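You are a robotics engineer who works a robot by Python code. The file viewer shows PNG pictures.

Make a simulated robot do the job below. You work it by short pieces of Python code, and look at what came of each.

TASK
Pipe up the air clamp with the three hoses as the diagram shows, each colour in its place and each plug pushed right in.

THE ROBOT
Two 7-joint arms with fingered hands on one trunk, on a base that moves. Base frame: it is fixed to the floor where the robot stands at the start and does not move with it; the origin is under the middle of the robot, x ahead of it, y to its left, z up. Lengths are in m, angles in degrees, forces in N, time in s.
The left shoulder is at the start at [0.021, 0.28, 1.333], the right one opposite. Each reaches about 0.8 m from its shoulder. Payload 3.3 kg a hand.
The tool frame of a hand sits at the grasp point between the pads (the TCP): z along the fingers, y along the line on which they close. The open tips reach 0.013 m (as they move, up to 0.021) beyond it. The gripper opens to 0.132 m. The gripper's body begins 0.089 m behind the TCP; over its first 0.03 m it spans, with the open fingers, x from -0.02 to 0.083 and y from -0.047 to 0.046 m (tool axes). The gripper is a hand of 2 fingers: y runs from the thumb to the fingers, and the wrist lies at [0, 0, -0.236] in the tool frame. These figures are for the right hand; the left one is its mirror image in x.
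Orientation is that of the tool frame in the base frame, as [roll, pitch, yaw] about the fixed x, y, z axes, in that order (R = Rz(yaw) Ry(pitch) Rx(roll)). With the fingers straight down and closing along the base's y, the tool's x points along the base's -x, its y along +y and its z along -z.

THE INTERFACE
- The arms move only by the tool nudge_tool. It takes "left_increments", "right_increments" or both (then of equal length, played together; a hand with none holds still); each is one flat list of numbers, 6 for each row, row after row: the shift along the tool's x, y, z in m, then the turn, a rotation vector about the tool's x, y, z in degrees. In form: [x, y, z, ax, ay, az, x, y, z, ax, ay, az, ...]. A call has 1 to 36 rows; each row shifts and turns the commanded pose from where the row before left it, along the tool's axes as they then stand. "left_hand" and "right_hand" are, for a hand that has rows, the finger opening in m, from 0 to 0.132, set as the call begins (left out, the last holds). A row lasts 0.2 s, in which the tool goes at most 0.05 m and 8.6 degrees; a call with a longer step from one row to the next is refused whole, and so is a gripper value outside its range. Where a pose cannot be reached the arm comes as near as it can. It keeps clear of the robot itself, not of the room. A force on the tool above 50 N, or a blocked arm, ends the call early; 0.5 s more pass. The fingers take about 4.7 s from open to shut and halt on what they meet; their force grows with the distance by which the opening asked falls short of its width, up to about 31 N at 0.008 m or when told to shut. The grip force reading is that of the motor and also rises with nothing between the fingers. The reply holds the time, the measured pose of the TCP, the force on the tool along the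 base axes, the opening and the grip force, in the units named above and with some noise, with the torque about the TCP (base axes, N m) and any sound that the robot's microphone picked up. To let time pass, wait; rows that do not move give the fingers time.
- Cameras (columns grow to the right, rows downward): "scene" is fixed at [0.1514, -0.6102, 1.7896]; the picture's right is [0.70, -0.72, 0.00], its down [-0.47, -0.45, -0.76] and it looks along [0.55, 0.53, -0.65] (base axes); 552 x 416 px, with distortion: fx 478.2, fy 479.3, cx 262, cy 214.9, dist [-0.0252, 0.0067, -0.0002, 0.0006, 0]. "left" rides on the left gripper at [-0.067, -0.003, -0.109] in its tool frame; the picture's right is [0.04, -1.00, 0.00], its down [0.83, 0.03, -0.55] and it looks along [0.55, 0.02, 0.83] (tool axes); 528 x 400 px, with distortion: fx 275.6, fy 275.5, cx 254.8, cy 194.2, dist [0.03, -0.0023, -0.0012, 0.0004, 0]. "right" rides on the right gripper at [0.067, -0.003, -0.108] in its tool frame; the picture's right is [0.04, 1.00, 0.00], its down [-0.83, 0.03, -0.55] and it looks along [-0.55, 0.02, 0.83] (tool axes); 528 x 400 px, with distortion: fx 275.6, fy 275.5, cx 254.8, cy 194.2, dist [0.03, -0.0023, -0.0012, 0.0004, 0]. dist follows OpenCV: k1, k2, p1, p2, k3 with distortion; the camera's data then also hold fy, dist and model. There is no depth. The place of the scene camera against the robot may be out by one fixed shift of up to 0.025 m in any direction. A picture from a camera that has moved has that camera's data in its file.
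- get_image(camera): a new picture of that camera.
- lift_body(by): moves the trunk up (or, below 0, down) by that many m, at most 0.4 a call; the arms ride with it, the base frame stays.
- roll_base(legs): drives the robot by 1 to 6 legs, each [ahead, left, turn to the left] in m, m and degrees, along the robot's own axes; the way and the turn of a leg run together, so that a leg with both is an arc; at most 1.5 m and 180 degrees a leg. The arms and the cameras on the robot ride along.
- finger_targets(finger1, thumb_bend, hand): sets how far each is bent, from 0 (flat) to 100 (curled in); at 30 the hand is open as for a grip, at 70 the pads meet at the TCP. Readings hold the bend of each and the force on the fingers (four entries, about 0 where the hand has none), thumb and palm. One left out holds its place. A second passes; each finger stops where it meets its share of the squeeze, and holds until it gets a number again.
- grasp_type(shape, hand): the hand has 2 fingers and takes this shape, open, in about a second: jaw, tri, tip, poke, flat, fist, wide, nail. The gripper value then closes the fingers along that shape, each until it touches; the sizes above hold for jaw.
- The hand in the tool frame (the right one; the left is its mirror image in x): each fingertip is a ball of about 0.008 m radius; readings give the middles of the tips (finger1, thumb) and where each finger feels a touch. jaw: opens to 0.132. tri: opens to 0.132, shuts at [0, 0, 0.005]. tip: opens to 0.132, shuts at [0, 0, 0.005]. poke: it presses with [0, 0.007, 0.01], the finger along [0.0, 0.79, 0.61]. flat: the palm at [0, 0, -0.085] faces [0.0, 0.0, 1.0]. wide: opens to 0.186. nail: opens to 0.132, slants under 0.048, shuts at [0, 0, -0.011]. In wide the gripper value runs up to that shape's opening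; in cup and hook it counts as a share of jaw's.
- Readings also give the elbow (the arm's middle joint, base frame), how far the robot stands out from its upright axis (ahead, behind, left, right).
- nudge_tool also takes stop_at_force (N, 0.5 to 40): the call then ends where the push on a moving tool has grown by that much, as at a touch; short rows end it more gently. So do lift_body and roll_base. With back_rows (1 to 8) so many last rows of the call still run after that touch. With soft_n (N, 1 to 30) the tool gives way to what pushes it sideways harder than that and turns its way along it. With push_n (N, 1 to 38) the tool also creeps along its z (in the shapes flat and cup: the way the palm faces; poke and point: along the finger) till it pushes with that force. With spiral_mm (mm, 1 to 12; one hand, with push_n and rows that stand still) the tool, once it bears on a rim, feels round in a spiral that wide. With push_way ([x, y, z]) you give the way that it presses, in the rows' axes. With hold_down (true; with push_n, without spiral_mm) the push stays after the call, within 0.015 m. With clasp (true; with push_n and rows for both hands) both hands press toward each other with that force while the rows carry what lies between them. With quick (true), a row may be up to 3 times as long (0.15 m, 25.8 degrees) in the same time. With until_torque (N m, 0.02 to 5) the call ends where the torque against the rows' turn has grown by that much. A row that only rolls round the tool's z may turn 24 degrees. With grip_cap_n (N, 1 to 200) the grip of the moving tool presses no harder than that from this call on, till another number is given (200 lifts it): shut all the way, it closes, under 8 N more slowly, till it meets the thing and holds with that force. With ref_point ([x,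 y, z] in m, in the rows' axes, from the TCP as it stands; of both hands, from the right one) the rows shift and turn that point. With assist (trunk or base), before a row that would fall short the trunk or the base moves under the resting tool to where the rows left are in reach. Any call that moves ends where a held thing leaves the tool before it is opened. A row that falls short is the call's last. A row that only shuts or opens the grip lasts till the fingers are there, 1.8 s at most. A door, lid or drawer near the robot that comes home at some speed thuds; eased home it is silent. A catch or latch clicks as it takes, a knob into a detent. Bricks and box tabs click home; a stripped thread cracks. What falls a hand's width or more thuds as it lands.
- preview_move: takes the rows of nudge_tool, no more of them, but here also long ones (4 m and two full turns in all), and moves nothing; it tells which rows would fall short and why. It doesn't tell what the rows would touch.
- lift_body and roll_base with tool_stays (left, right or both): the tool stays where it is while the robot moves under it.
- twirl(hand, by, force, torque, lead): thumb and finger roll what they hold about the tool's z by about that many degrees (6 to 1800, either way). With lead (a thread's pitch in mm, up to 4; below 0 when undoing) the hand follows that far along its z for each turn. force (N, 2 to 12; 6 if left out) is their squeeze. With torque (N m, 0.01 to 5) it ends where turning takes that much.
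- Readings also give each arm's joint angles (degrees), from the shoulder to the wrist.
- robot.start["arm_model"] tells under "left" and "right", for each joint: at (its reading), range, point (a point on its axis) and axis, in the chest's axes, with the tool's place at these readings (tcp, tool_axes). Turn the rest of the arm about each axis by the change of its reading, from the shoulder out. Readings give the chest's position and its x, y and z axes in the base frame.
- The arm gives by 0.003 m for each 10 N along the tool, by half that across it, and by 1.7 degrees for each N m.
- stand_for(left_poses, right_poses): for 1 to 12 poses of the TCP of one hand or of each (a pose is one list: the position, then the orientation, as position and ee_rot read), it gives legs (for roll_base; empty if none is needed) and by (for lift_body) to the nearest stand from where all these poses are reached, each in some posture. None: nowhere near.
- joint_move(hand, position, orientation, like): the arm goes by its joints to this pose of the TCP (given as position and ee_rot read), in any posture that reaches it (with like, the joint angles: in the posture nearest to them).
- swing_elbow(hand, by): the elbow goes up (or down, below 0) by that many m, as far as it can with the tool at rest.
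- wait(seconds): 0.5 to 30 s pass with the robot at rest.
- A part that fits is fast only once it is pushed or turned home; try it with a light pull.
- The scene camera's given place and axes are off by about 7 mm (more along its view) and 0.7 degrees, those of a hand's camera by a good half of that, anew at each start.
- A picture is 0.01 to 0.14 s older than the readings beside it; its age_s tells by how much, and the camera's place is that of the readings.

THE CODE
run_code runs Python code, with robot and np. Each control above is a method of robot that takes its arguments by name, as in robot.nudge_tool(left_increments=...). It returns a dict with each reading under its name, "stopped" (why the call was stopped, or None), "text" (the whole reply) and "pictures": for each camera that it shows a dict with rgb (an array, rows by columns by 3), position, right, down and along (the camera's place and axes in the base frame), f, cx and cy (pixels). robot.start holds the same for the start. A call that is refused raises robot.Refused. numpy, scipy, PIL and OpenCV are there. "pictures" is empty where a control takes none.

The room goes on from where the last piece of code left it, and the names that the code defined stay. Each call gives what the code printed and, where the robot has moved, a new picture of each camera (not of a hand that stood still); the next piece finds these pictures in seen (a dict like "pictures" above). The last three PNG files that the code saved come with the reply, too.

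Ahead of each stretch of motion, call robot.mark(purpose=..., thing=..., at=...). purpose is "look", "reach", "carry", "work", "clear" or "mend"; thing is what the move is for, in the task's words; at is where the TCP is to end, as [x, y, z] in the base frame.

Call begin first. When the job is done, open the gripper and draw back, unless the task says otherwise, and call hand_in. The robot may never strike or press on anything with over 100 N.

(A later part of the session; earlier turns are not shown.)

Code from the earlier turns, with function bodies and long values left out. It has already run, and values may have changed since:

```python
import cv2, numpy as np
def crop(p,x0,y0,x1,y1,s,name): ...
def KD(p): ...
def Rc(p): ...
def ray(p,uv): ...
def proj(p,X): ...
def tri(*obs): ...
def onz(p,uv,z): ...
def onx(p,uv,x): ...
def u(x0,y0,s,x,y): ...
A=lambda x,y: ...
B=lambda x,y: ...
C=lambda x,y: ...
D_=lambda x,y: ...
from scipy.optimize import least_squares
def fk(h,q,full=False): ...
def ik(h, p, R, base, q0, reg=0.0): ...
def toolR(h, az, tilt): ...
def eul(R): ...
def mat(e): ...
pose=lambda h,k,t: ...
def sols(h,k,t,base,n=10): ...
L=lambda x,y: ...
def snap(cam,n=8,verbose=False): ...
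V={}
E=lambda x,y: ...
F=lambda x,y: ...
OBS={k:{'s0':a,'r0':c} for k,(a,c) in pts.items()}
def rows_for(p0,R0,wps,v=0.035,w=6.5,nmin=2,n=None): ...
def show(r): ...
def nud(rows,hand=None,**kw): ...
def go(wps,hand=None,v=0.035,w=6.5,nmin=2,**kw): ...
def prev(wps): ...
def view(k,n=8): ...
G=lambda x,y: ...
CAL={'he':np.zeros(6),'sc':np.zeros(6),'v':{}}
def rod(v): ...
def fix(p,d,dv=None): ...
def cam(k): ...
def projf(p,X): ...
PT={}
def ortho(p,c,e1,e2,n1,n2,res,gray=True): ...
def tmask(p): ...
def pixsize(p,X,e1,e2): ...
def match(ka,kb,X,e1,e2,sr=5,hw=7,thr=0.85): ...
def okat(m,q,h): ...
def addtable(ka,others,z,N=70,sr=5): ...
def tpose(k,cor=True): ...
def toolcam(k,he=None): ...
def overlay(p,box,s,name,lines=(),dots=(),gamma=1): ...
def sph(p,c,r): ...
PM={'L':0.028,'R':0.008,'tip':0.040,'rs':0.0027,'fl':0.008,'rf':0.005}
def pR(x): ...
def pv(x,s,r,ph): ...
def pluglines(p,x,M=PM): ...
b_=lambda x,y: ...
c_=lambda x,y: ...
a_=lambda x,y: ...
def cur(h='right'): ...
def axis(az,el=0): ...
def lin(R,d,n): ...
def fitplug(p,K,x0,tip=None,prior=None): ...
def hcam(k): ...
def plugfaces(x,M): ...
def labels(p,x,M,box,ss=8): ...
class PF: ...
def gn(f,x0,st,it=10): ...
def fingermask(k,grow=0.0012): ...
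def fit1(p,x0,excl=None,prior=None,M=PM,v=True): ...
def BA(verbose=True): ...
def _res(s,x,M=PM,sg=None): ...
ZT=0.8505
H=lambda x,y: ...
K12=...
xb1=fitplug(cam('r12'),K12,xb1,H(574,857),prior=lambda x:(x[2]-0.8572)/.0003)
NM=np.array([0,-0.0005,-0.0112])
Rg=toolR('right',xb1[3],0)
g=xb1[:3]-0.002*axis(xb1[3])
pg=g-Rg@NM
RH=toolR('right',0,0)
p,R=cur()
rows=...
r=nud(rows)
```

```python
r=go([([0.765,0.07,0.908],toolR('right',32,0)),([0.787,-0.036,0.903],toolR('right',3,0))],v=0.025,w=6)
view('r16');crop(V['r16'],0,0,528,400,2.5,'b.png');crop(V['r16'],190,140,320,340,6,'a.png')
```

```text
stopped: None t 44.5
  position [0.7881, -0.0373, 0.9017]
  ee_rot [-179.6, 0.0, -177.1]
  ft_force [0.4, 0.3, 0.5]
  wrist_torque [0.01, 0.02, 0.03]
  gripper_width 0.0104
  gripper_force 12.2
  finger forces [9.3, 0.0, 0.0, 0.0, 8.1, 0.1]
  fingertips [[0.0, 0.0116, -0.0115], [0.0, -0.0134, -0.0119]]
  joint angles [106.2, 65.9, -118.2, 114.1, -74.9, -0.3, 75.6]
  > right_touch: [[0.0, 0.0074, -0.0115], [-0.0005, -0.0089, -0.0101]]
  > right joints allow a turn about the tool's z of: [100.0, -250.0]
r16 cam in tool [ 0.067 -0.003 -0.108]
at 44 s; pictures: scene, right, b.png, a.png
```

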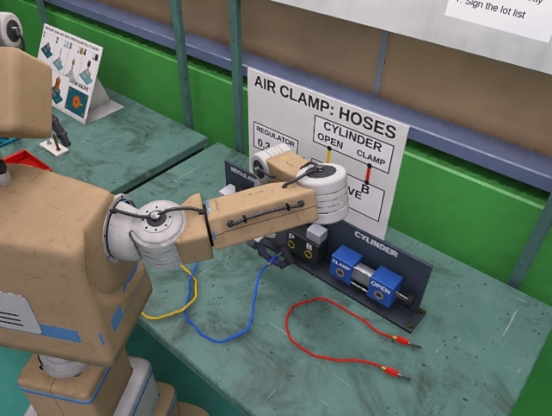

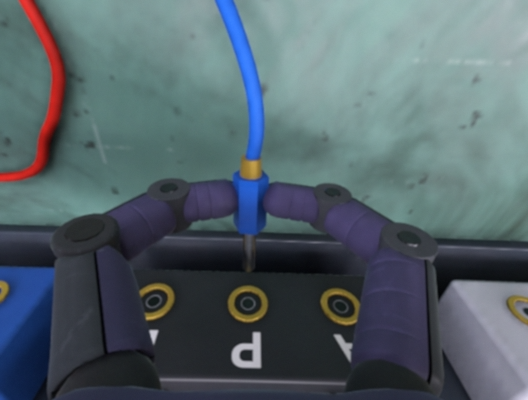

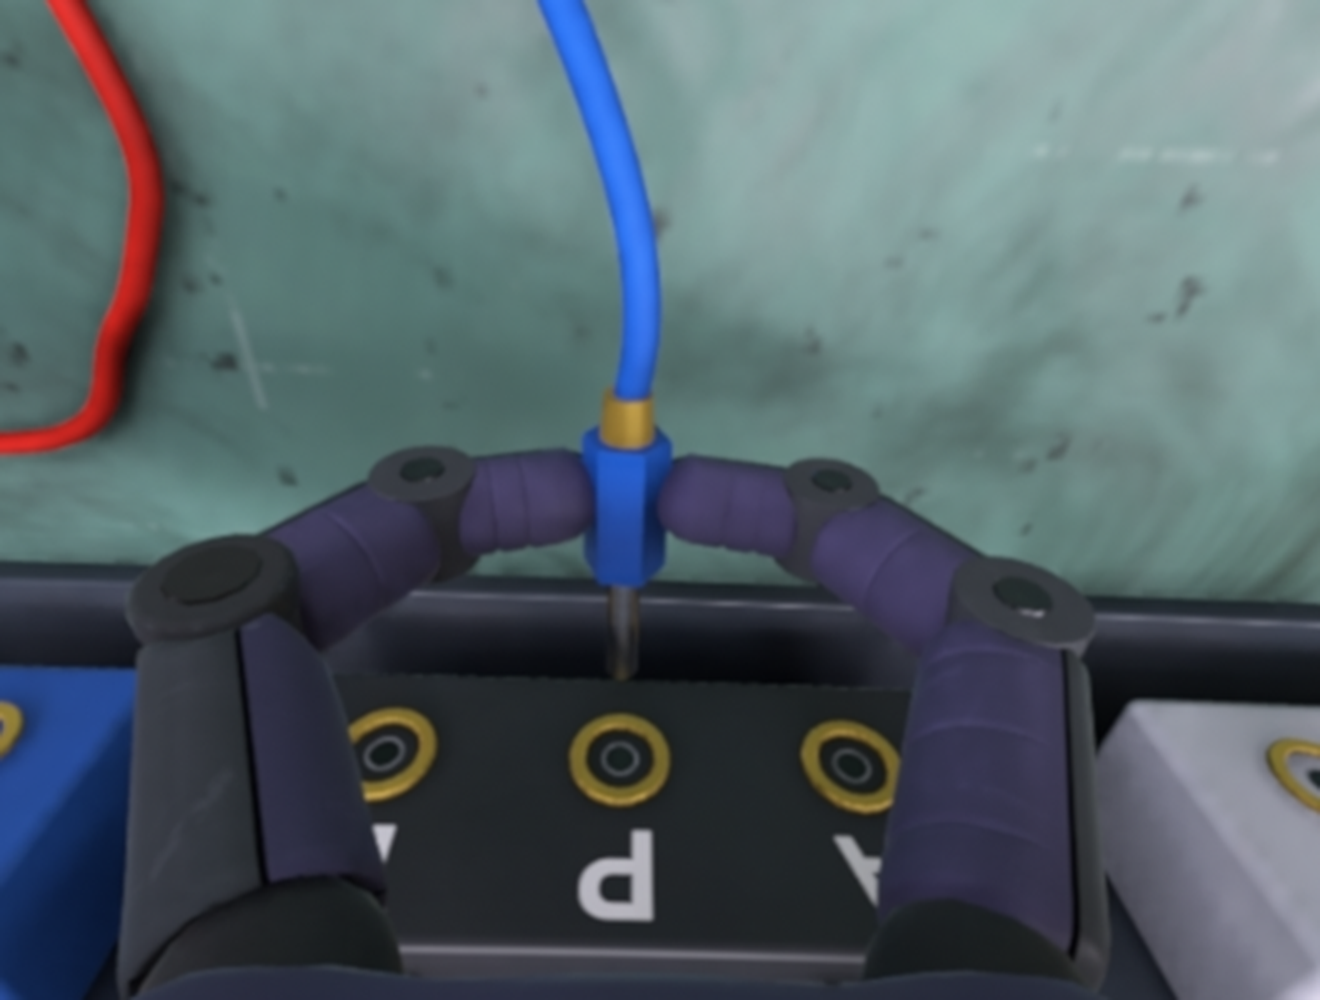

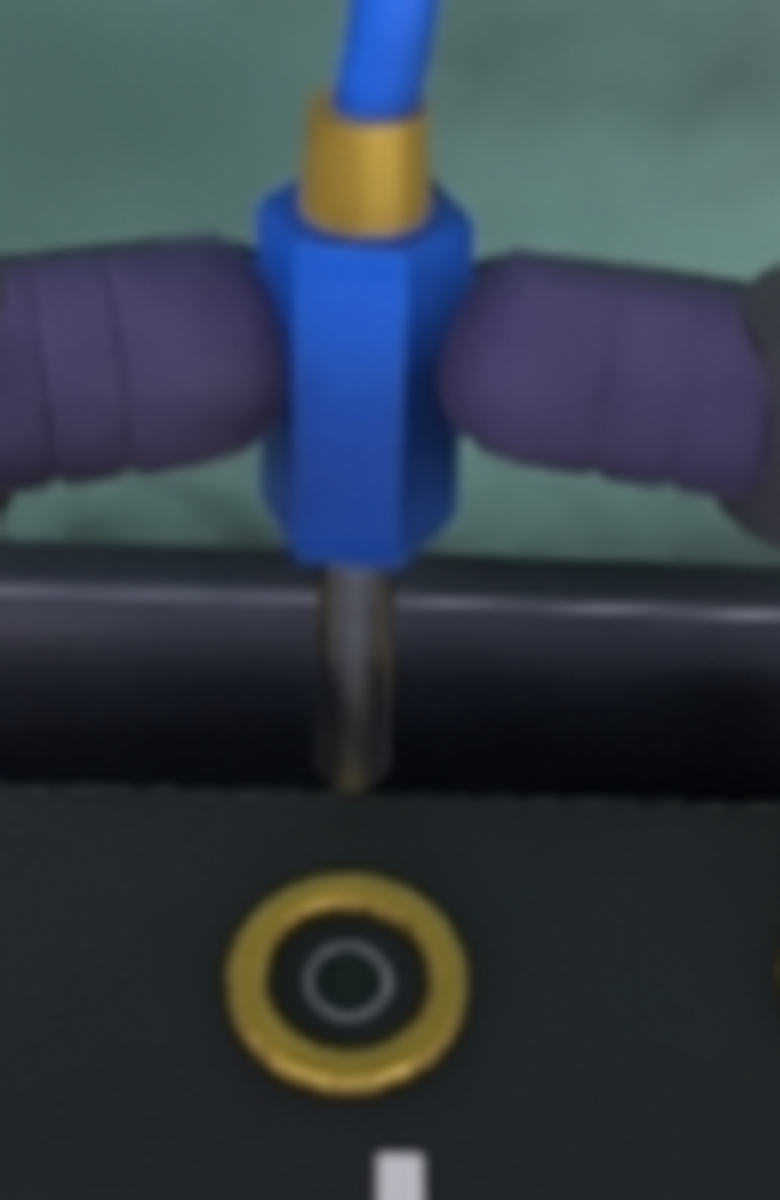

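```python
J=lambda x,y:u(190,140,6,x,y);I8=lambda x,y:u(190,140,8,x,y)
OBS['P']['r16']=J(348,982);OBS['A']['r16']=G(851,766);OBS['B']['r16']=G(385,753)
OBS['0.3']['r11']=G(124,467);OBS['0.3']['r9']=G(23,493)
addtable('r16',['r1','r0','s0'],CAL['z'],N=40);addtable('r11',['r9','r3','r7','r2'],CAL['z'],N=30)
BA(['0.3','0.6','A','P','B','CLAMP','OPEN']);print(CAL['v']['r16'],tpose('r16'))
PM['R']=0.0077
x0=np.array([0.002,0,0.01,0,0,0])
xh14=fitplug(hcam('r14'),[(-1,60,I8(548,352)),(-1,120,I8(390,345)),(-1,180,I8(333,305)),(-1,0,I8(637,320)),(1,60,I8(531,767)),(1,120,I8(387,762)),(1,0,I8(609,692))],x0,I8(460,1050))
xh15=fitplug(hcam('r15'),[(-1,60,I8(538,343)),(-1,120,I8(380,333)),(-1,180,I8(335,283)),(-1,0,I8(625,310)),(1,60,I8(526,762)),(1,120,I8(382,752)),(1,0,I8(603,695))],x0,I8(459,1057))
xh16=fitplug(hcam('r16'),[(-1,60,J(411,253)),(-1,120,J(293,244)),(-1,180,J(256,208)),(-1,0,J(476,228)),(1,60,J(402,569)),(1,120,J(296,561)),(1,0,J(458,520))],x0,J(351,797))
print(V['r16']['tips']@RH.T)
overlay(hcam('r16'),(190,140,320,340),6,'a.png',pluglines(hcam('r16'),xh16),gamma=.7)
```

```text
r16 table features 6
r11 table features 19
he [ 0.0007 -0.0001 -0.005  -0.0015  0.0054  0.0035] +- [0.0003 0.0003 0.0005 0.001  0.0014 0.0014]
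table z 0.8495 0.0006
{'r0': (55, 0.15), 'r1': (79, 0.11), 'r11': (20, 0.08), 'r16': (9, 0.03), 'r2': (73, 0.13), 'r3': (66, 0.07), 'r4': (43, 0.1), 'r7': (53, 0.06), 'r9': (11, 0.07), 's0': (87, 0.17)}
0.3 [0.8537 0.2047 0.9116] [0.0006 0.0006 0.0007]
0.6 [0.8566 0.1407 0.9118] [0.0014 0.0008 0.0017]
A [0.8625 0.0248 0.9121] [0.0011 0.0007 0.001 ]
P [ 0.8649 -0.0317  0.9124] [0.0012 0.0006 0.001 ]
B [ 0.8684 -0.0882  0.9118] [0.0012 0.0007 0.0009]
CLAMP [ 0.8732 -0.1861  0.9117] [0.0012 0.0008 0.0011]
OPEN [ 0.8784 -0.2962  0.9132] [0.002  0.001  0.0019]
[ 0.      0.0002  0.0004 -0.0001 -0.0002  0.0005] (array([ 0.787 , -0.0356,  0.9031]), array([[-0.9986, -0.0529,  0.0018],
       [-0.0529,  0.9986, -0.0046],
       [-0.0016, -0.0047, -1.    ]]))
plug [ 0.0042 -0.0015  0.0081  0.4714  0.8086  3.9674] +- [0.0006 0.0001 0.0008 0.1655 0.5072 0.8005] rms 3.03
plug [ 0.0043 -0.0017  0.0072  0.6376  2.7446  6.7613] +- [0.0006 0.0001 0.0008 0.1662 0.5289 0.8275] rms 2.18
plug [ 0.0042 -0.0012  0.007   0.7817  3.8223  6.3358] +- [0.0006 0.0001 0.0008 0.1663 0.5397 0.8399] rms 2.16
[[ 0.      0.0116  0.0115]
 [ 0.     -0.0134  0.0119]]
at 44 s; pictures: a.png
```

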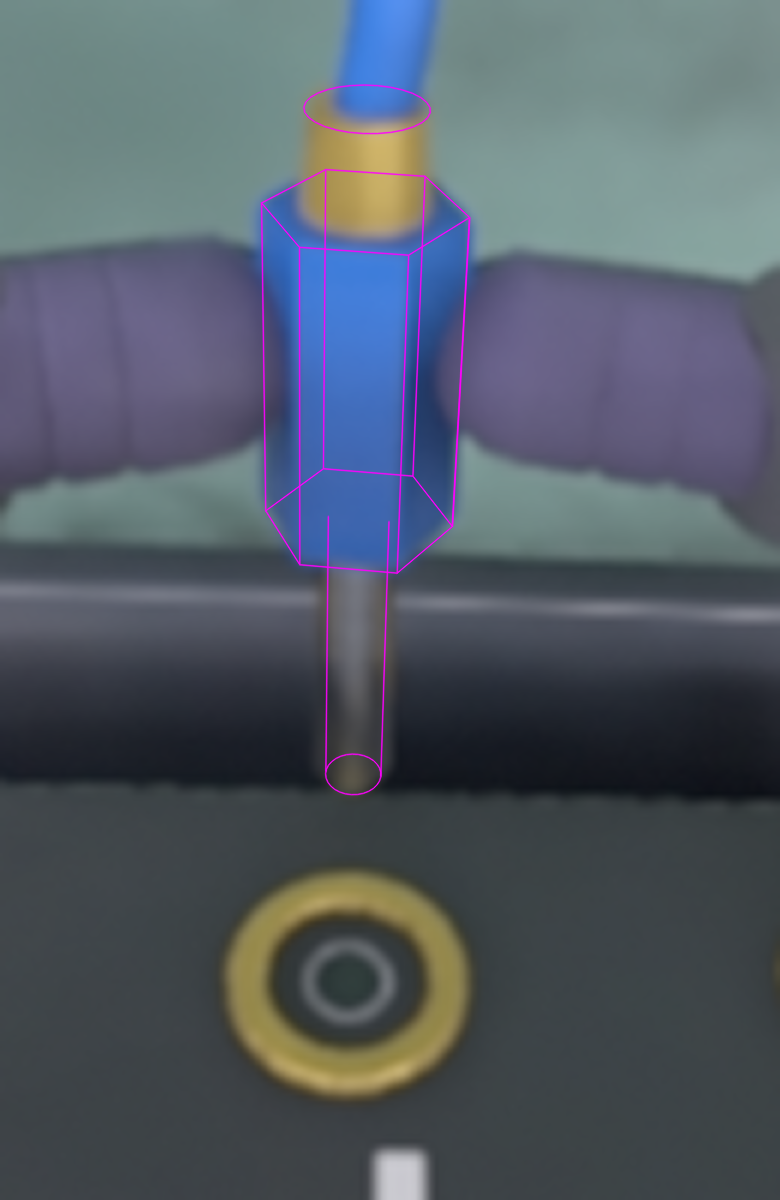

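```python
print('cube',tri((cam('s0'),A(281,605)),(cam('r0'),C(728,612))),tri((cam('s0'),A(322,628)),(cam('r0'),C(668,612))),'knob',tri((cam('s0'),A(162,506)),(cam('r1'),F(910,458))))
K14=[(-1,60,I8(548,352)),(-1,120,I8(390,345)),(-1,180,I8(333,305)),(-1,0,I8(637,320)),(1,60,I8(531,767)),(1,120,I8(387,762)),(1,0,I8(609,692))]
K16=[(-1,60,J(411,253)),(-1,120,J(293,244)),(-1,180,J(256,208)),(-1,0,J(476,228)),(1,60,J(402,569)),(1,120,J(296,561)),(1,0,J(458,520))]
def tipuv(p,x,tip):
    c=projf(p,pv(x,tip,PM['rs'],np.arange(0,360,10)));m=c.mean(0);d=m-projf(p,x[:3])[0];d/=np.linalg.norm(d);return m+d*((c-m)@d).max()
hc=hcam('r14')
def f(y):
    x=np.array([y[0],y[1],0.0103,y[2],0,y[3]])
    return np.ravel([projf(hc,pv(x,s*y[4]/2,y[5],ph))[0]-q for s,ph,q in K14]+[tipuv(hc,x,y[6])-I8(460,1050)])
rr=least_squares(f,[.003,0,0,0,.027,.0077,.042],x_scale=[.001,.001,1,1,.001,.001,.001]);print(rr.x,rr.fun.std())
PM.update(L=rr.x[4],R=rr.x[5],tip=rr.x[6]);x14=rr.x[0]
xh=fitplug(hcam('r16'),K16,x0,J(351,797),prior=lambda x:(x[0]-x14)/.0004)
AZ=2.9;PZ=0.912
def tiph(xh): return pv(xh,PM['tip'],0,0)[0]
def pose_at(port,gap,xh,tilt,daz=0):
    R=toolR('right',AZ+daz,tilt);P_=np.array(port,float)
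    return P_-axis(AZ)*gap-R@RH.T@tiph(xh),R
port=PT['P'].copy();port[2]=0.9122
print(tiph(xh));tg=pose_at(port,0.005,xh,-1.5,-0.7);print(tg)
def gov(k,wps,hand=None,v=0.035,w=6.5,**kw):
    p,R=tpose(k);return nud(rows_for(p,R,wps,v,w),hand,**kw)
robot.mark(purpose='carry',thing='blue hose plug to valve port P',at=list(tg[0]))
r=gov('r16',[tg],v=0.012)
view('r17');crop(V['r17'],190,140,320,340,6,'a.png')
```

```text
cube (array([0.8682, 0.0475, 0.9808]), [0.0022, 0.0022]) (array([0.8581, 0.0021, 0.9917]), [0.0004, 0.0004]) knob (array([0.8818, 0.1747, 0.9854]), [0.0005, 0.0005])
[ 0.0023 -0.0015  0.4094  4.4847  0.0269  0.008   0.0427] 1.0532484865173568
plug [ 0.0027 -0.0012  0.0087  0.6784  3.5754  6.8169] +- [0.0003 0.0001 0.0004 0.1653 0.368  0.7954] rms 1.48
[ 0.0454 -0.0007  0.0113]
(array([ 0.8143, -0.033 ,  0.9021]), array([[-0.9989, -0.0384, -0.0262],
       [-0.0384,  0.9993, -0.001 ],
       [ 0.0262,  0.    , -0.9997]]))
stopped: None t 46.3
  position [0.8155, -0.0341, 0.9007]
  ee_rot [179.6, -1.4, -178.0]
  ft_force [0.7, 0.7, 0.7]
  wrist_torque [0.0, -0.02, 0.0]
  gripper_width 0.0104
  gripper_force 11.9
  finger forces [9.2, 0.0, 0.1, 0.1, 8.1, 0.0]
  fingertips [[0.0, 0.0116, -0.0115], [0.0, -0.0134, -0.0119]]
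  joint angles [105.1, 63.3, -117.7, 104.2, -74.1, 3.8, 69.6]
  > right_touch: [[-0.0003, 0.0074, -0.0109], [-0.0002, -0.0093, -0.0096]]
  > right joints allow a turn about the tool's z of: [100.0, -240.0]
r17 cam in tool [ 0.067 -0.003 -0.108]
at 46 s; pictures: scene, right, a.png
```

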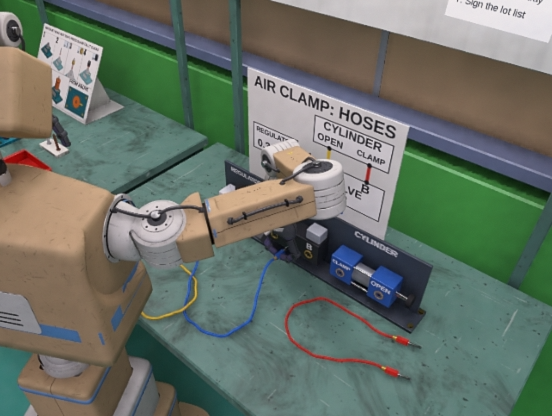

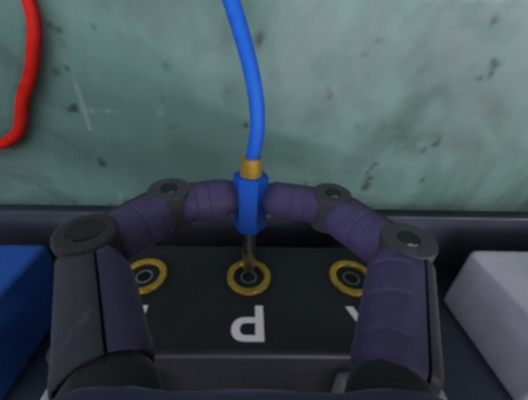

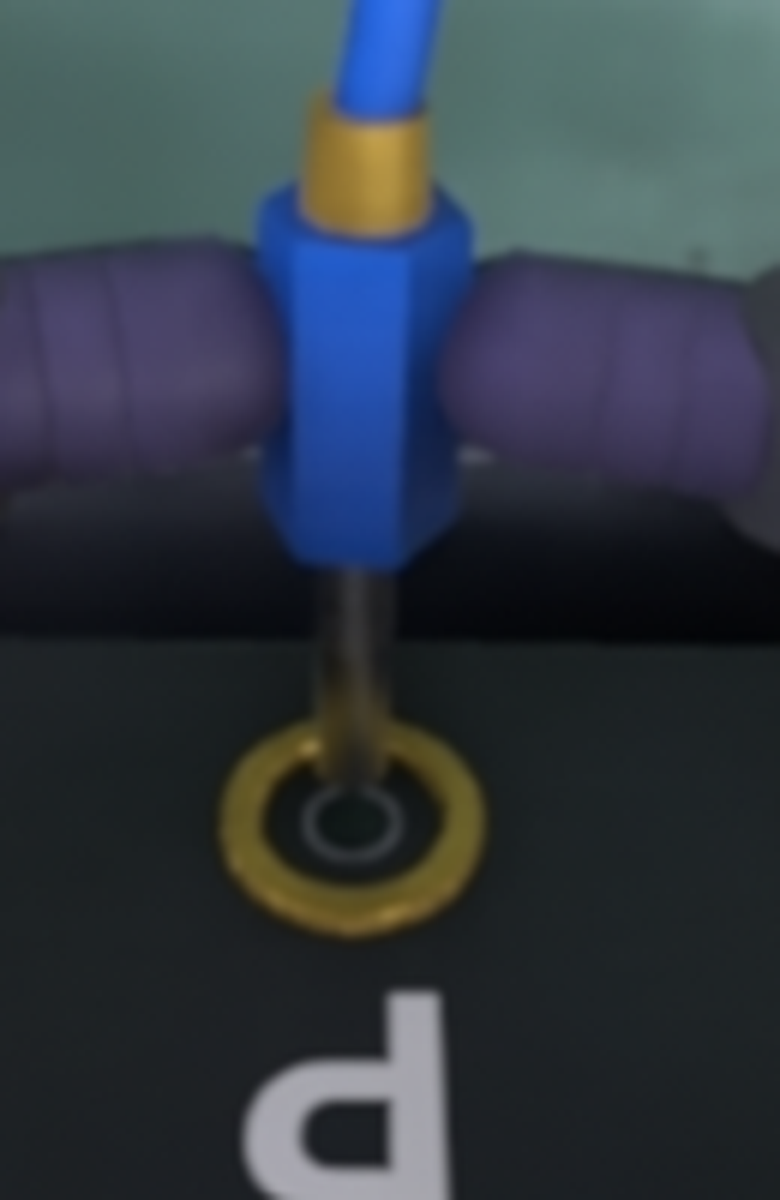

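```python
OBS['P']['r17']=J(352,824);addtable('r17',['r16','r1'],CAL['z'],N=25);BA(['P'])
def tipw(k,xh):
    p,R=tpose(k);return p+R@RH.T@tiph(xh)
PA=np.array([axis(AZ),axis(AZ+90),[0,0,1]])
e=PA@(PT['P']-tipw('r17',xh));print('port - tip (along,left,up)',e)
if np.abs(e[1:]).max()<0.0015:
    p,R=tpose('r17')
    robot.mark(purpose='work',thing='blue hose plug into valve port P',at=list(p+axis(AZ)*0.03))
    rows=np.r_[lin(R,PA.T@[0.002,e[1],e[2]],1),lin(R,axis(AZ)*0.012,8)]
    r=nud(rows,stop_at_force=4);print(PA@(cur()[0]-p))
    view('r18');crop(V['r18'],190,140,320,340,6,'a.png')
```

```text
r17 table features 12
he [ 0.0007 -0.0002 -0.0051 -0.0016  0.0052  0.0038] +- [0.0003 0.0003 0.0005 0.0009 0.0014 0.0014]
table z 0.8497 0.0006
{'r0': (55, 0.16), 'r1': (81, 0.11), 'r11': (20, 0.08), 'r16': (19, 0.13), 'r17': (13, 0.13), 'r2': (73, 0.13), 'r3': (66, 0.07), 'r4': (43, 0.1), 'r7': (53, 0.06), 'r9': (11, 0.07), 's0': (87, 0.17)}
P [ 0.865  -0.0319  0.9125] [0.0011 0.0005 0.001 ]
port - tip (along,left,up) [ 0.006   0.0001 -0.    ]
stopped: None t 48.6
  position [0.8294, -0.0335, 0.9008]
  ee_rot [179.7, -1.5, -178.0]
  ft_force [-0.2, 1.1, 0.8]
  wrist_torque [0.01, 0.0, -0.01]
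  gripper_width 0.0104
  gripper_force 12.5
  finger forces [9.3, 0.0, 0.1, 0.0, 8.5, 0.1]
  fingertips [[0.0, 0.0116, -0.0115], [0.0, -0.0134, -0.0119]]
  joint angles [104.5, 61.7, -117.7, 99.4, -73.8, 5.1, 66.6]
  > right_touch: [[0.0001, 0.0071, -0.0108], [-0.0006, -0.0089, -0.0103]]
  > right joints allow a turn about the tool's z of: [110.0, -240.0]
[ 0.015   0.0001 -0.0016]
r18 cam in tool [ 0.067 -0.003 -0.108]
at 49 s; pictures: scene, right, a.png
```

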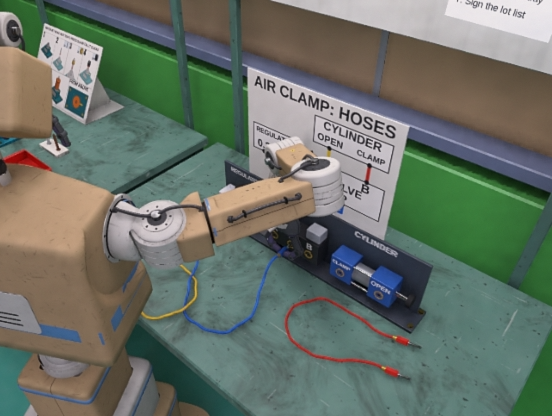

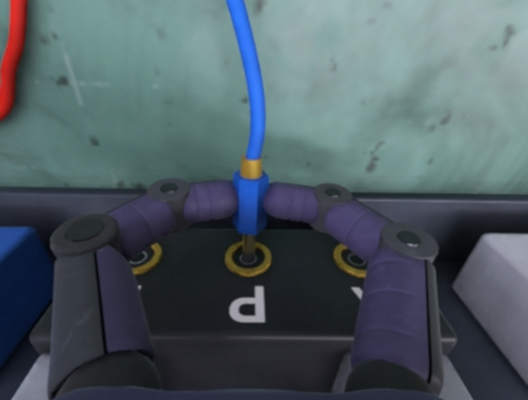

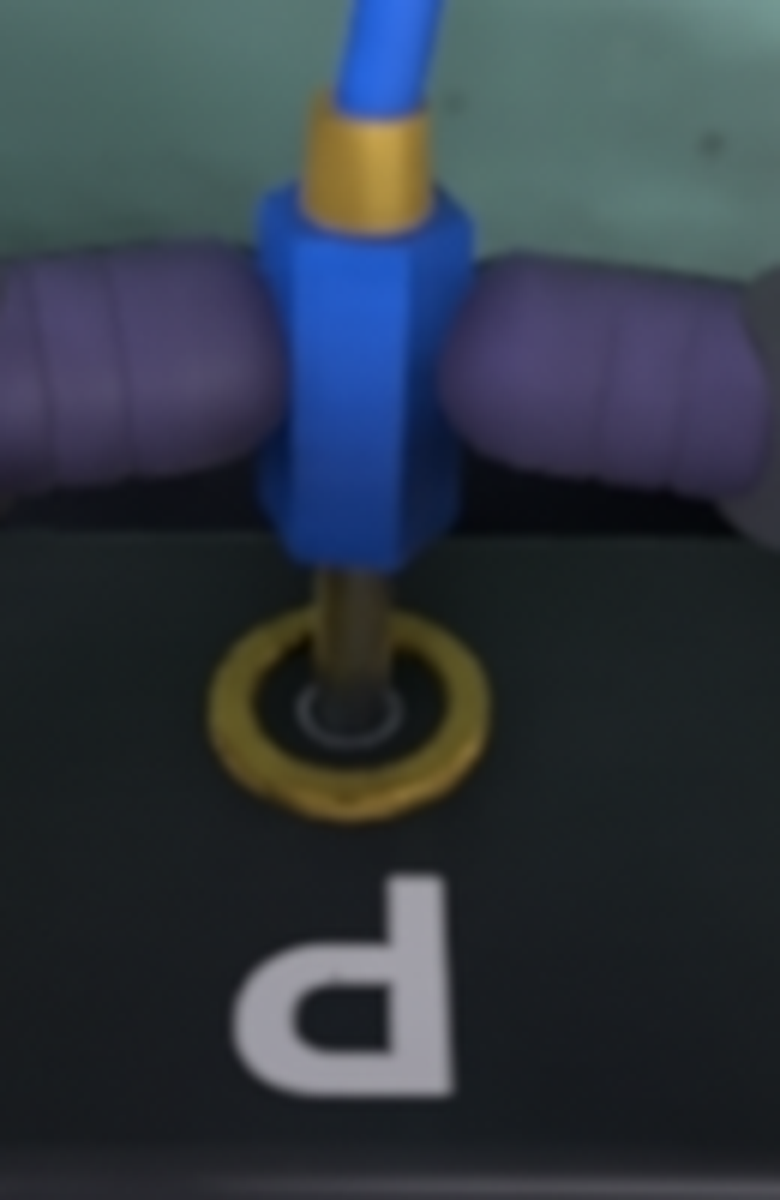

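```python
p0=tpose('r17')[0];p,R=cur()
r=nud(lin(R,axis(AZ)*0.024,16),hand=0.0,grip_cap_n=22,stop_at_force=14);print(PA@(cur()[0]-p0))
view('r19');crop(V['r19'],190,140,320,340,6,'a.png')
```

```text
stopped: stopped in row 12 (right hand): the force on the tool changed by as much as was asked; the commanded pose now lies on the row's line, as far along as the tool got t 51.5
  position [0.84, -0.0331, 0.9015]
  ee_rot [-180.0, -1.9, -177.8]
  ft_force [-3.7, -2.0, 3.1]
  wrist_torque [0.03, -0.07, 0.01]
  gripper_width 0.0093
  gripper_force 22.3
  finger forces [20.1, 0.1, 0.1, 0.0, 20.3, 0.0]
  fingertips [[0.0, 0.0123, -0.0116], [0.0005, -0.0132, -0.0124]]
  joint angles [104.0, 60.1, -117.7, 95.2, -74.0, 6.6, 63.9]
  > right_touch: [[-0.0003, 0.0063, -0.0105], [-0.0002, -0.0079, -0.0094]]
  > right joints allow a turn about the tool's z of: [110.0, -240.0]
  > stopped in row 12 (right hand): the force on the tool changed by as much as was asked; the commanded pose now lies on the row's line, as far along as the tool got
[ 0.0257 -0.0007 -0.0003]
r19 cam in tool [ 0.067 -0.003 -0.108]
at 51 s; pictures: scene, right, a.png
```

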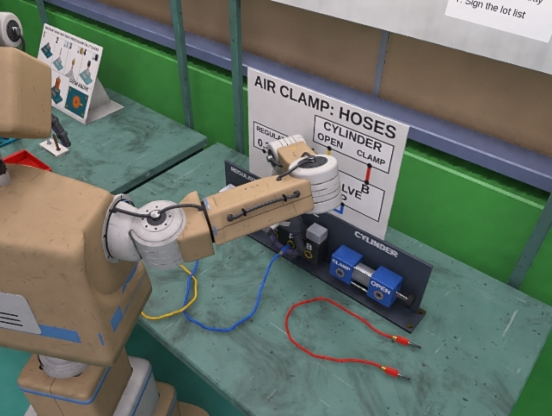

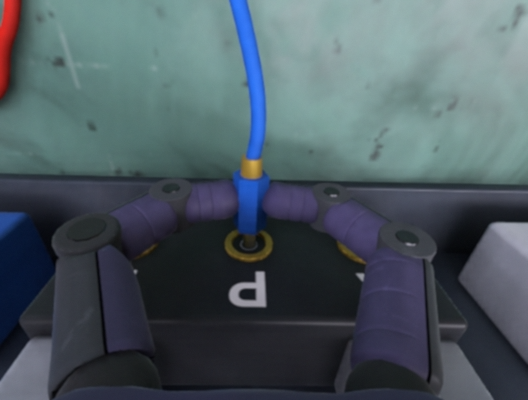

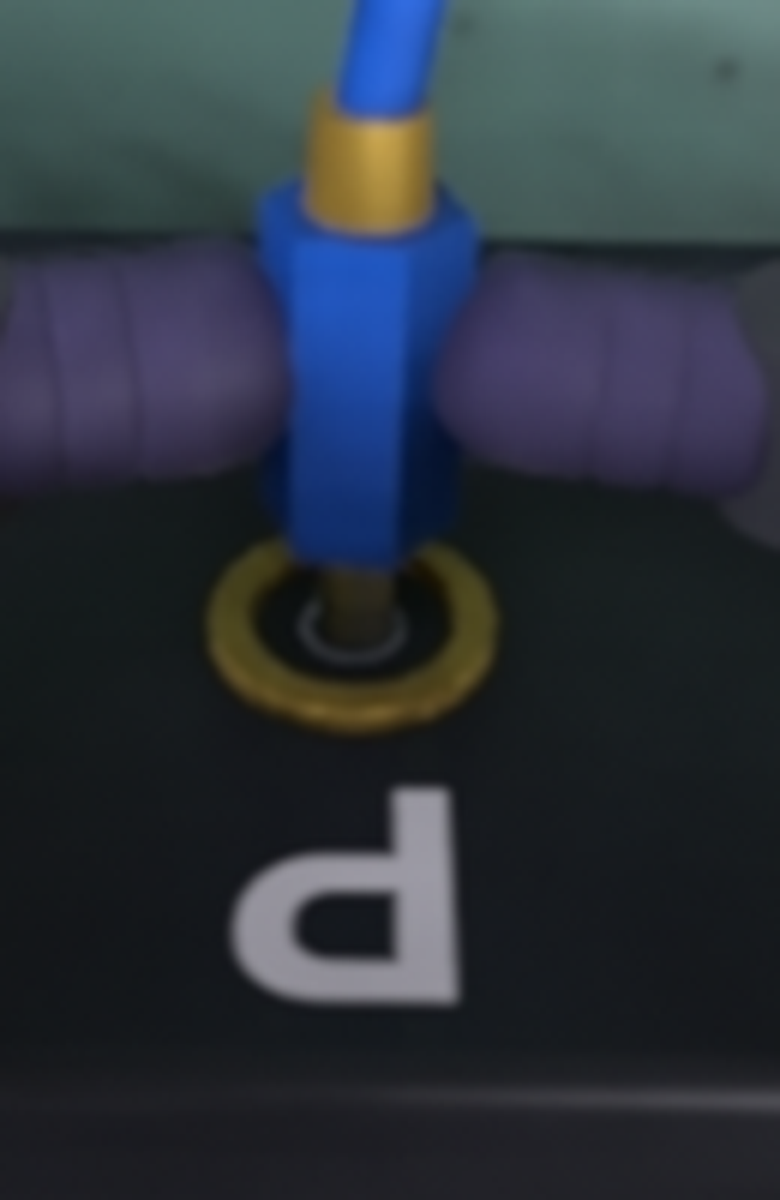

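```python
def onface(p,uv,off=0):
    o,d=ray(p,uv);n=axis(AZ);return o+d*((PT['P']-o)@n+off)/(d@n)
print('valve top edge',onface(cam('r16'),G(650,948)))
for off in (0,.005,.01):print(off,'r1',onface(cam('r1'),F(583,376),off),onface(cam('r1'),F(610,315),off),'r0',onface(cam('r0'),C(668,612),off),'s0',onface(cam('s0'),A(322,628),off),onface(cam('s0'),A(325,655),off))
crop(V['r1'],130,190,200,250,14,'a.png');crop(V['s0'],260,195,340,270,12,'b.png')
```

```text
valve top edge [ 0.8646 -0.0252  0.953 ]
0 r1 [0.8627 0.0119 1.0125] [0.8628 0.0102 0.9662] r0 [0.8632 0.0031 0.9882] s0 [0.863  0.0065 0.9854] [0.8632 0.0033 0.9641]
0.005 r1 [0.8678 0.0111 1.0072] [0.8679 0.0094 0.9603] r0 [0.8681 0.004  0.9845] s0 [0.8678 0.0107 0.98  ] [0.868  0.0075 0.9585]
0.01 r1 [0.8728 0.0103 1.0019] [0.8729 0.0086 0.9544] r0 [0.8731 0.0049 0.9808] s0 [0.8726 0.0148 0.9746] [0.8728 0.0116 0.9529]
at 51 s; pictures: a.png, b.png
```

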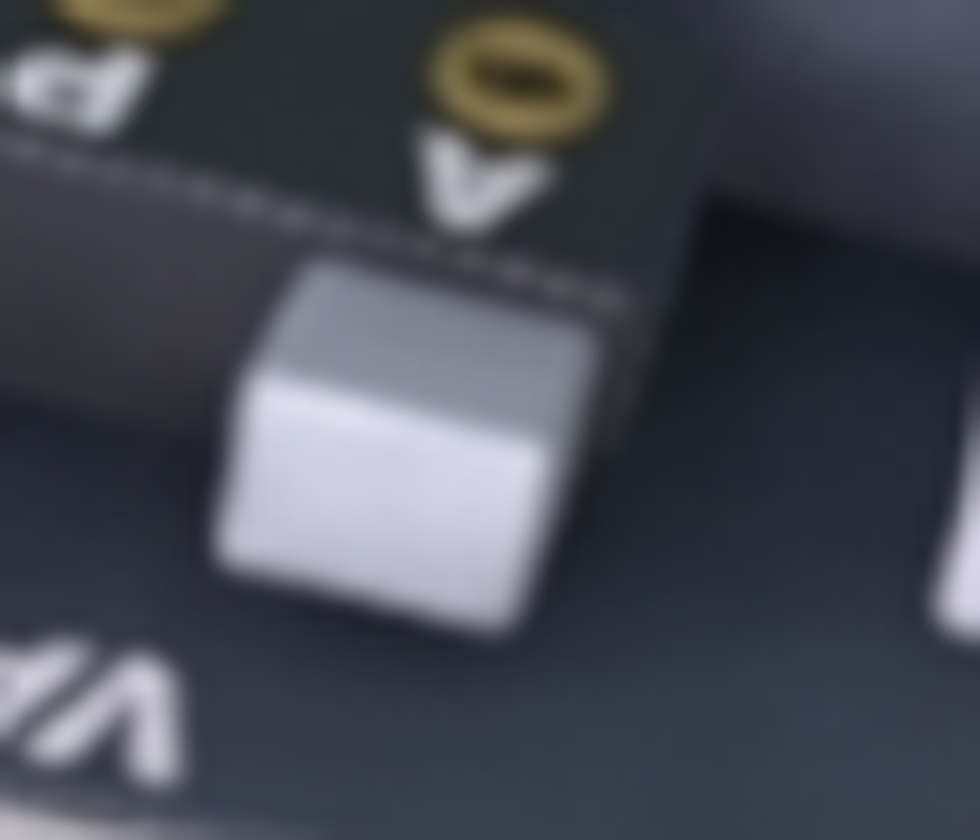

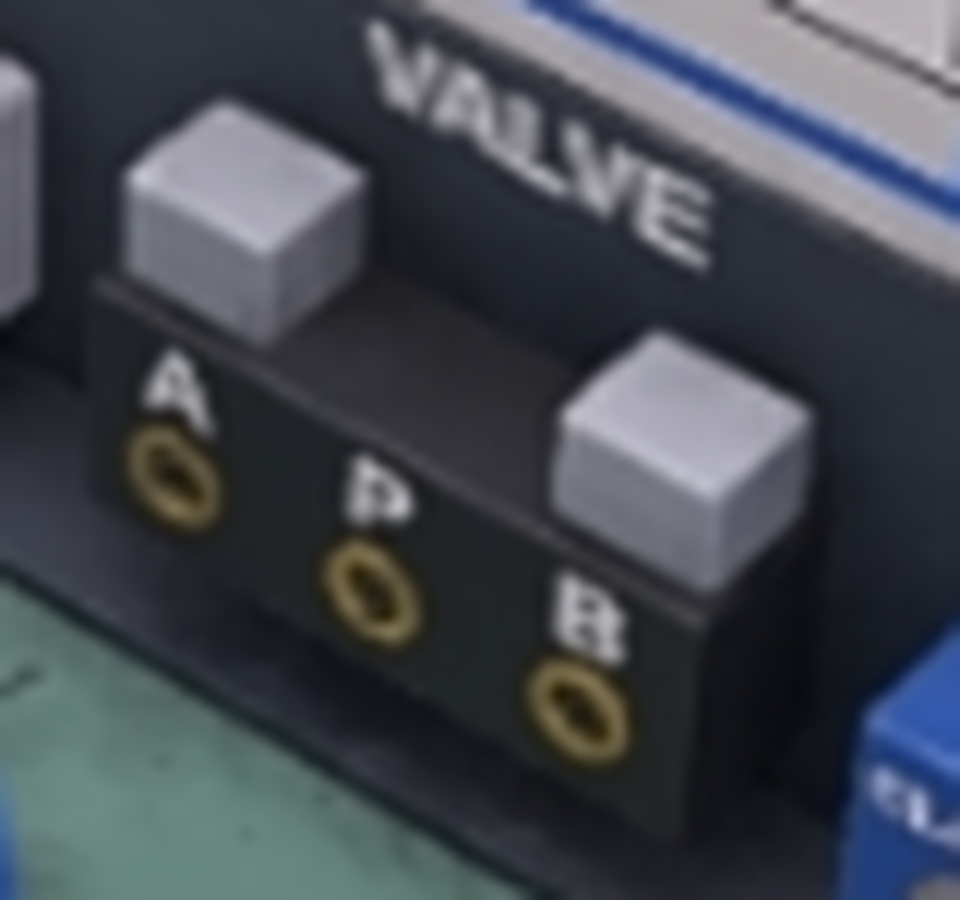

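```python
p,R=cur()
r=nud(np.zeros((7,6)),hand=0.0,grip_cap_n=28,push_n=22,push_way=[float(x) for x in R.T@axis(AZ)]);print(PA@(cur()[0]-p0))
view('r20');crop(V['r20'],190,140,320,340,6,'a.png')
```

```text
stopped: None t 53.3
  position [0.8445, -0.0333, 0.9014]
  ee_rot [179.8, -1.8, -177.7]
  ft_force [-16.4, -0.7, 4.4]
  wrist_torque [0.0, -0.17, -0.01]
  gripper_width 0.009
  gripper_force 28.0
  finger forces [25.4, 0.0, 0.0, 0.0, 25.0, 0.0]
  fingertips [[0.0009, 0.0113, -0.0114], [0.0005, -0.0132, -0.0124]]
  joint angles [103.5, 59.4, -117.7, 92.7, -73.6, 7.3, 62.2]
  > right_mean force: [-16.16, -0.86, 3.81]
  > right_touch: [[0.0001, 0.0058, -0.012], [-0.0002, -0.0079, -0.0112]]
  > right joints allow a turn about the tool's z of: [110.0, -240.0]
[0.0308 0.     0.0002]
r20 cam in tool [ 0.067 -0.003 -0.108]
at 53 s; pictures: scene, right, a.png
```

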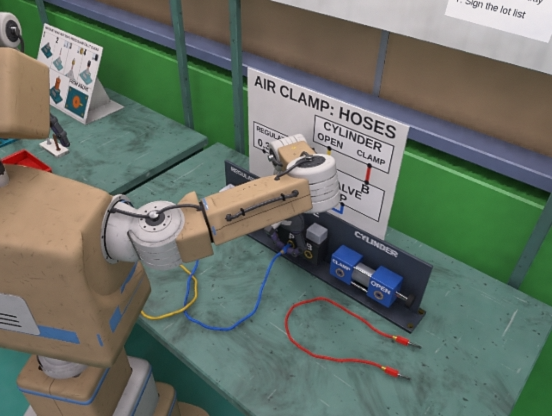

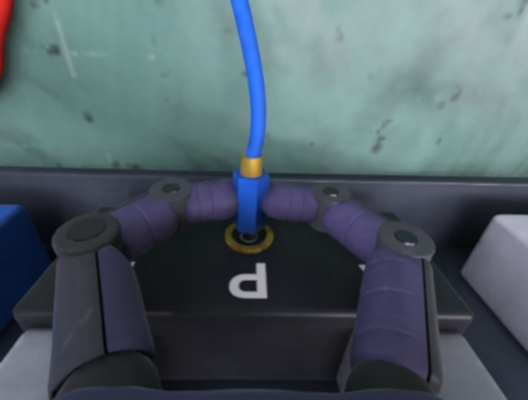

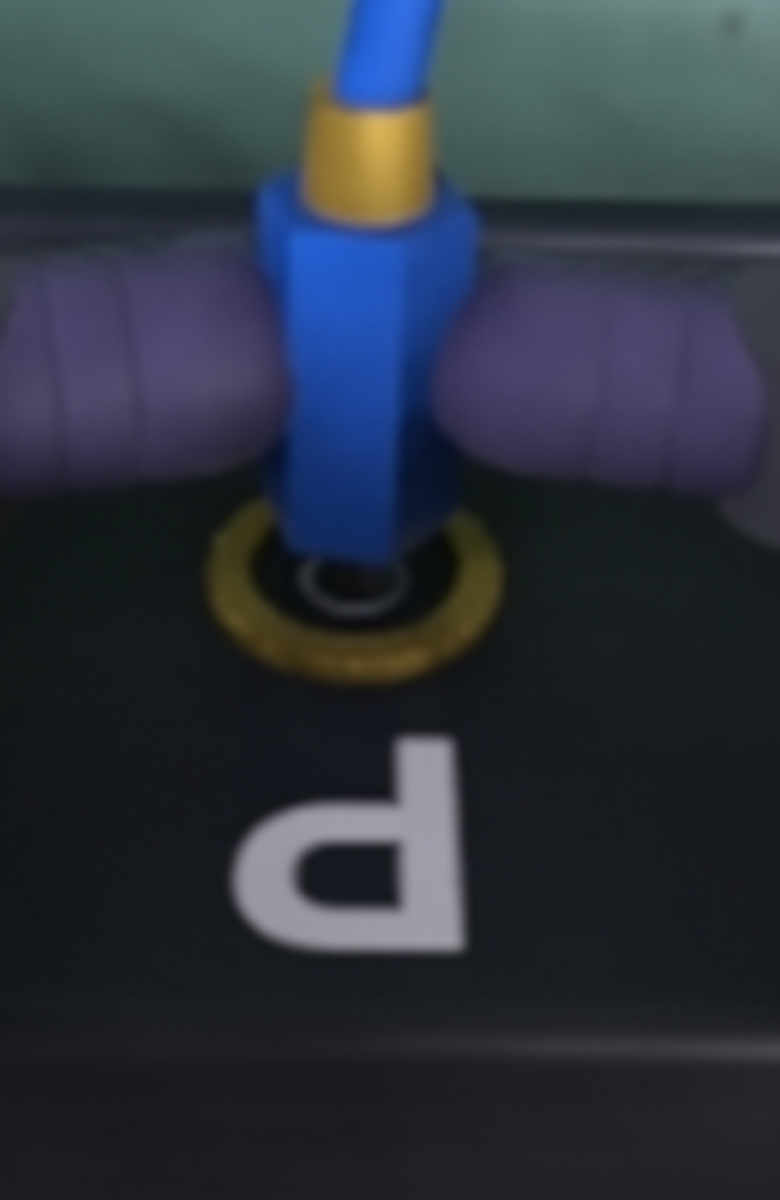

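```python
p,R=cur()
r=nud(np.zeros((8,6)),push_n=25,push_way=[float(x) for x in R.T@axis(AZ)]);print(PA@(cur()[0]-p0))
view('r21');crop(V['r21'],190,140,320,340,6,'a.png')
```

```text
stopped: None t 55.1
  position [0.8526, -0.0314, 0.9007]
  ee_rot [179.8, -2.0, -177.6]
  ft_force [-20.9, -1.0, 3.9]
  wrist_torque [0.03, -0.22, -0.01]
  gripper_width 0.009
  gripper_force 28.0
  finger forces [25.4, 0.0, 0.0, 0.0, 25.2, 0.0]
  fingertips [[0.0009, 0.0113, -0.0114], [0.0005, -0.0132, -0.0124]]
  joint angles [103.1, 58.1, -117.8, 89.5, -73.4, 8.3, 60.3]
  > right_mean force: [-17.76, -1.08, 3.66]
  > right_touch: [[0.0001, 0.0066, -0.012], [-0.0002, -0.0084, -0.0112]]
  > right joints allow a turn about the tool's z of: [110.0, -240.0]
  > heard: snap
[0.0383 0.0002 0.0007]
r21 cam in tool [ 0.067 -0.003 -0.108]
at 55 s; pictures: scene, right, a.png
```

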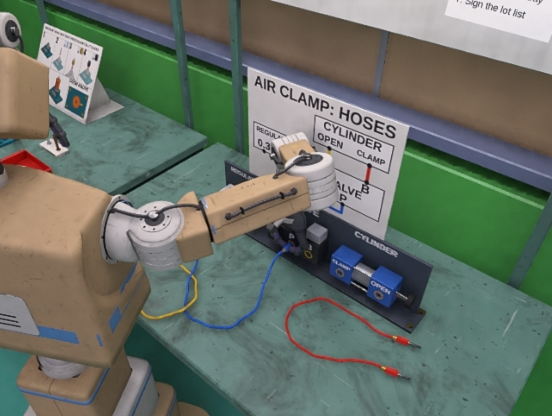

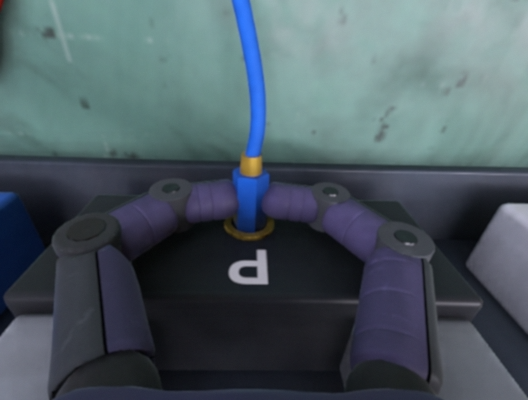

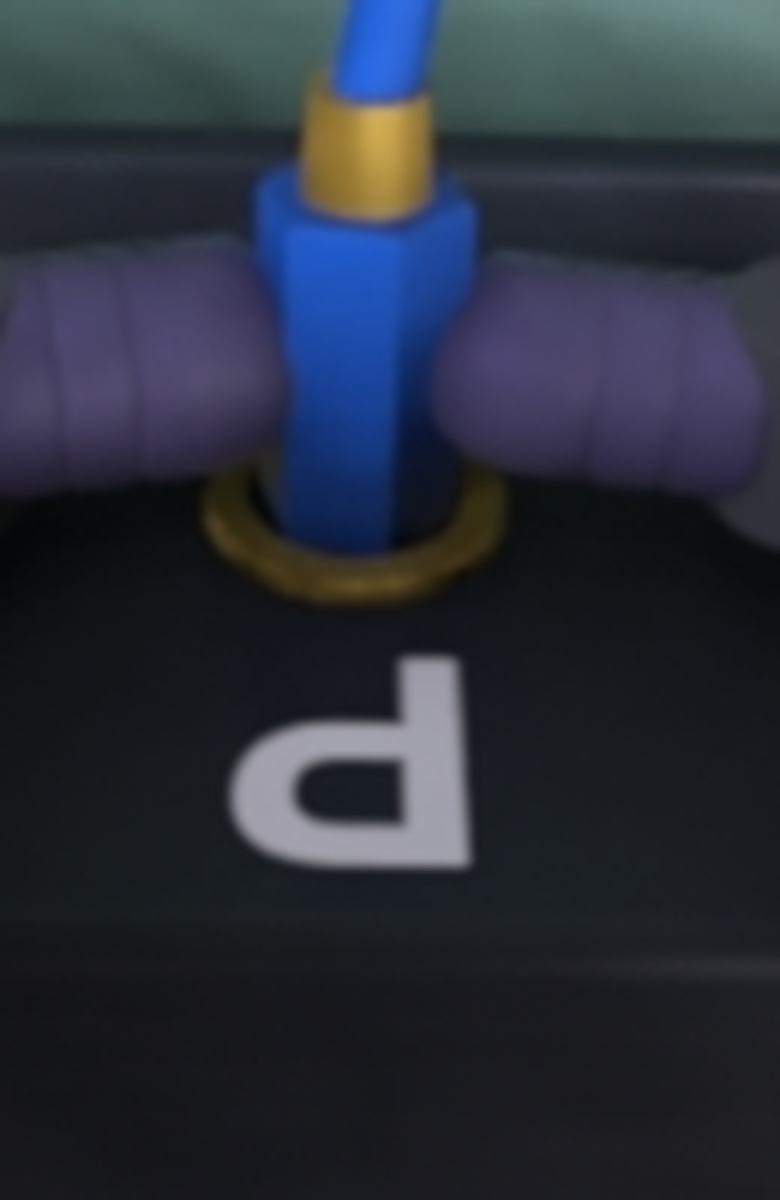

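```python
p,R=cur()
r=nud(np.r_[lin(R,-axis(AZ)*0.004,4),np.zeros((2,6))]);print(PA@(cur()[0]-p0))
view('r22');crop(V['r22'],190,140,320,340,6,'a.png')
```

```text
stopped: None t 56.4
  position [0.8522, -0.0314, 0.9007]
  ee_rot [179.7, -1.8, -177.7]
  ft_force [-15.6, -0.7, 3.6]
  wrist_torque [0.0, -0.2, 0.04]
  gripper_width 0.0087
  gripper_force 28.4
  finger forces [25.6, 0.0, 0.1, 0.0, 25.5, 0.1]
  fingertips [[0.0009, 0.0113, -0.0114], [0.0005, -0.0132, -0.0124]]
  joint angles [103.2, 58.5, -117.5, 90.3, -73.6, 8.0, 60.7]
  > right_mean force: [-15.58, -1.71, 3.84]
  > right_touch: [[-0.0005, 0.0069, -0.0122], [0.0002, -0.0076, -0.0111]]
  > right joints allow a turn about the tool's z of: [110.0, -240.0]
[0.0379 0.0003 0.0007]
r22 cam in tool [ 0.067 -0.003 -0.108]
at 56 s; pictures: scene, a.png
```

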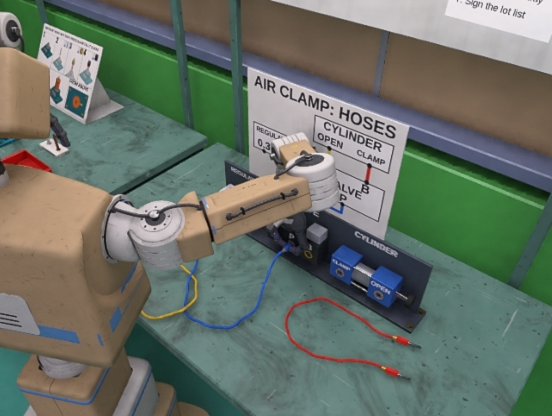

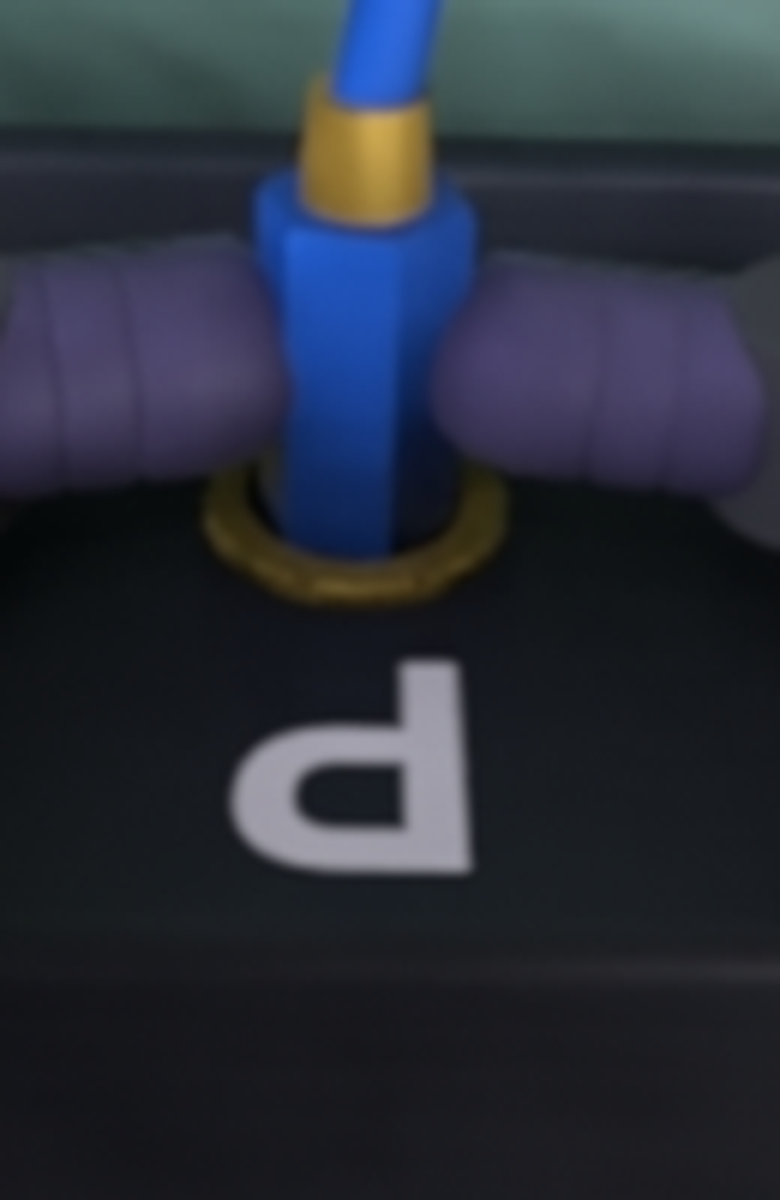

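```python
p,R=cur()
r=nud(np.zeros((6,6)),push_n=5,push_way=[float(x) for x in -R.T@axis(AZ)]);print(PA@(cur()[0]-p0))
view('r22');crop(V['r22'],190,140,320,340,6,'a.png')
```

```text
stopped: None t 57.8
  position [0.8501, -0.0317, 0.9024]
  ee_rot [179.6, -1.5, -177.8]
  ft_force [8.4, -0.2, 0.8]
  wrist_torque [0.0, 0.09, 0.02]
  gripper_width 0.0085
  gripper_force 27.8
  finger forces [25.2, 0.0, 0.0, 0.0, 25.0, 0.0]
  fingertips [[0.0009, 0.0113, -0.0114], [0.0005, -0.0132, -0.0124]]
  joint angles [103.5, 59.7, -116.8, 92.9, -74.0, 6.9, 62.2]
  > right_mean force: [5.06, -1.27, 2.53]
  > right_touch: [[0.0, 0.0056, -0.0121], [-0.0004, -0.0079, -0.0102]]
  > right joints allow a turn about the tool's z of: [110.0, -240.0]
[0.0353 0.0007 0.0016]
r22 cam in tool [ 0.067 -0.003 -0.108]
at 58 s; pictures: scene, a.png
```

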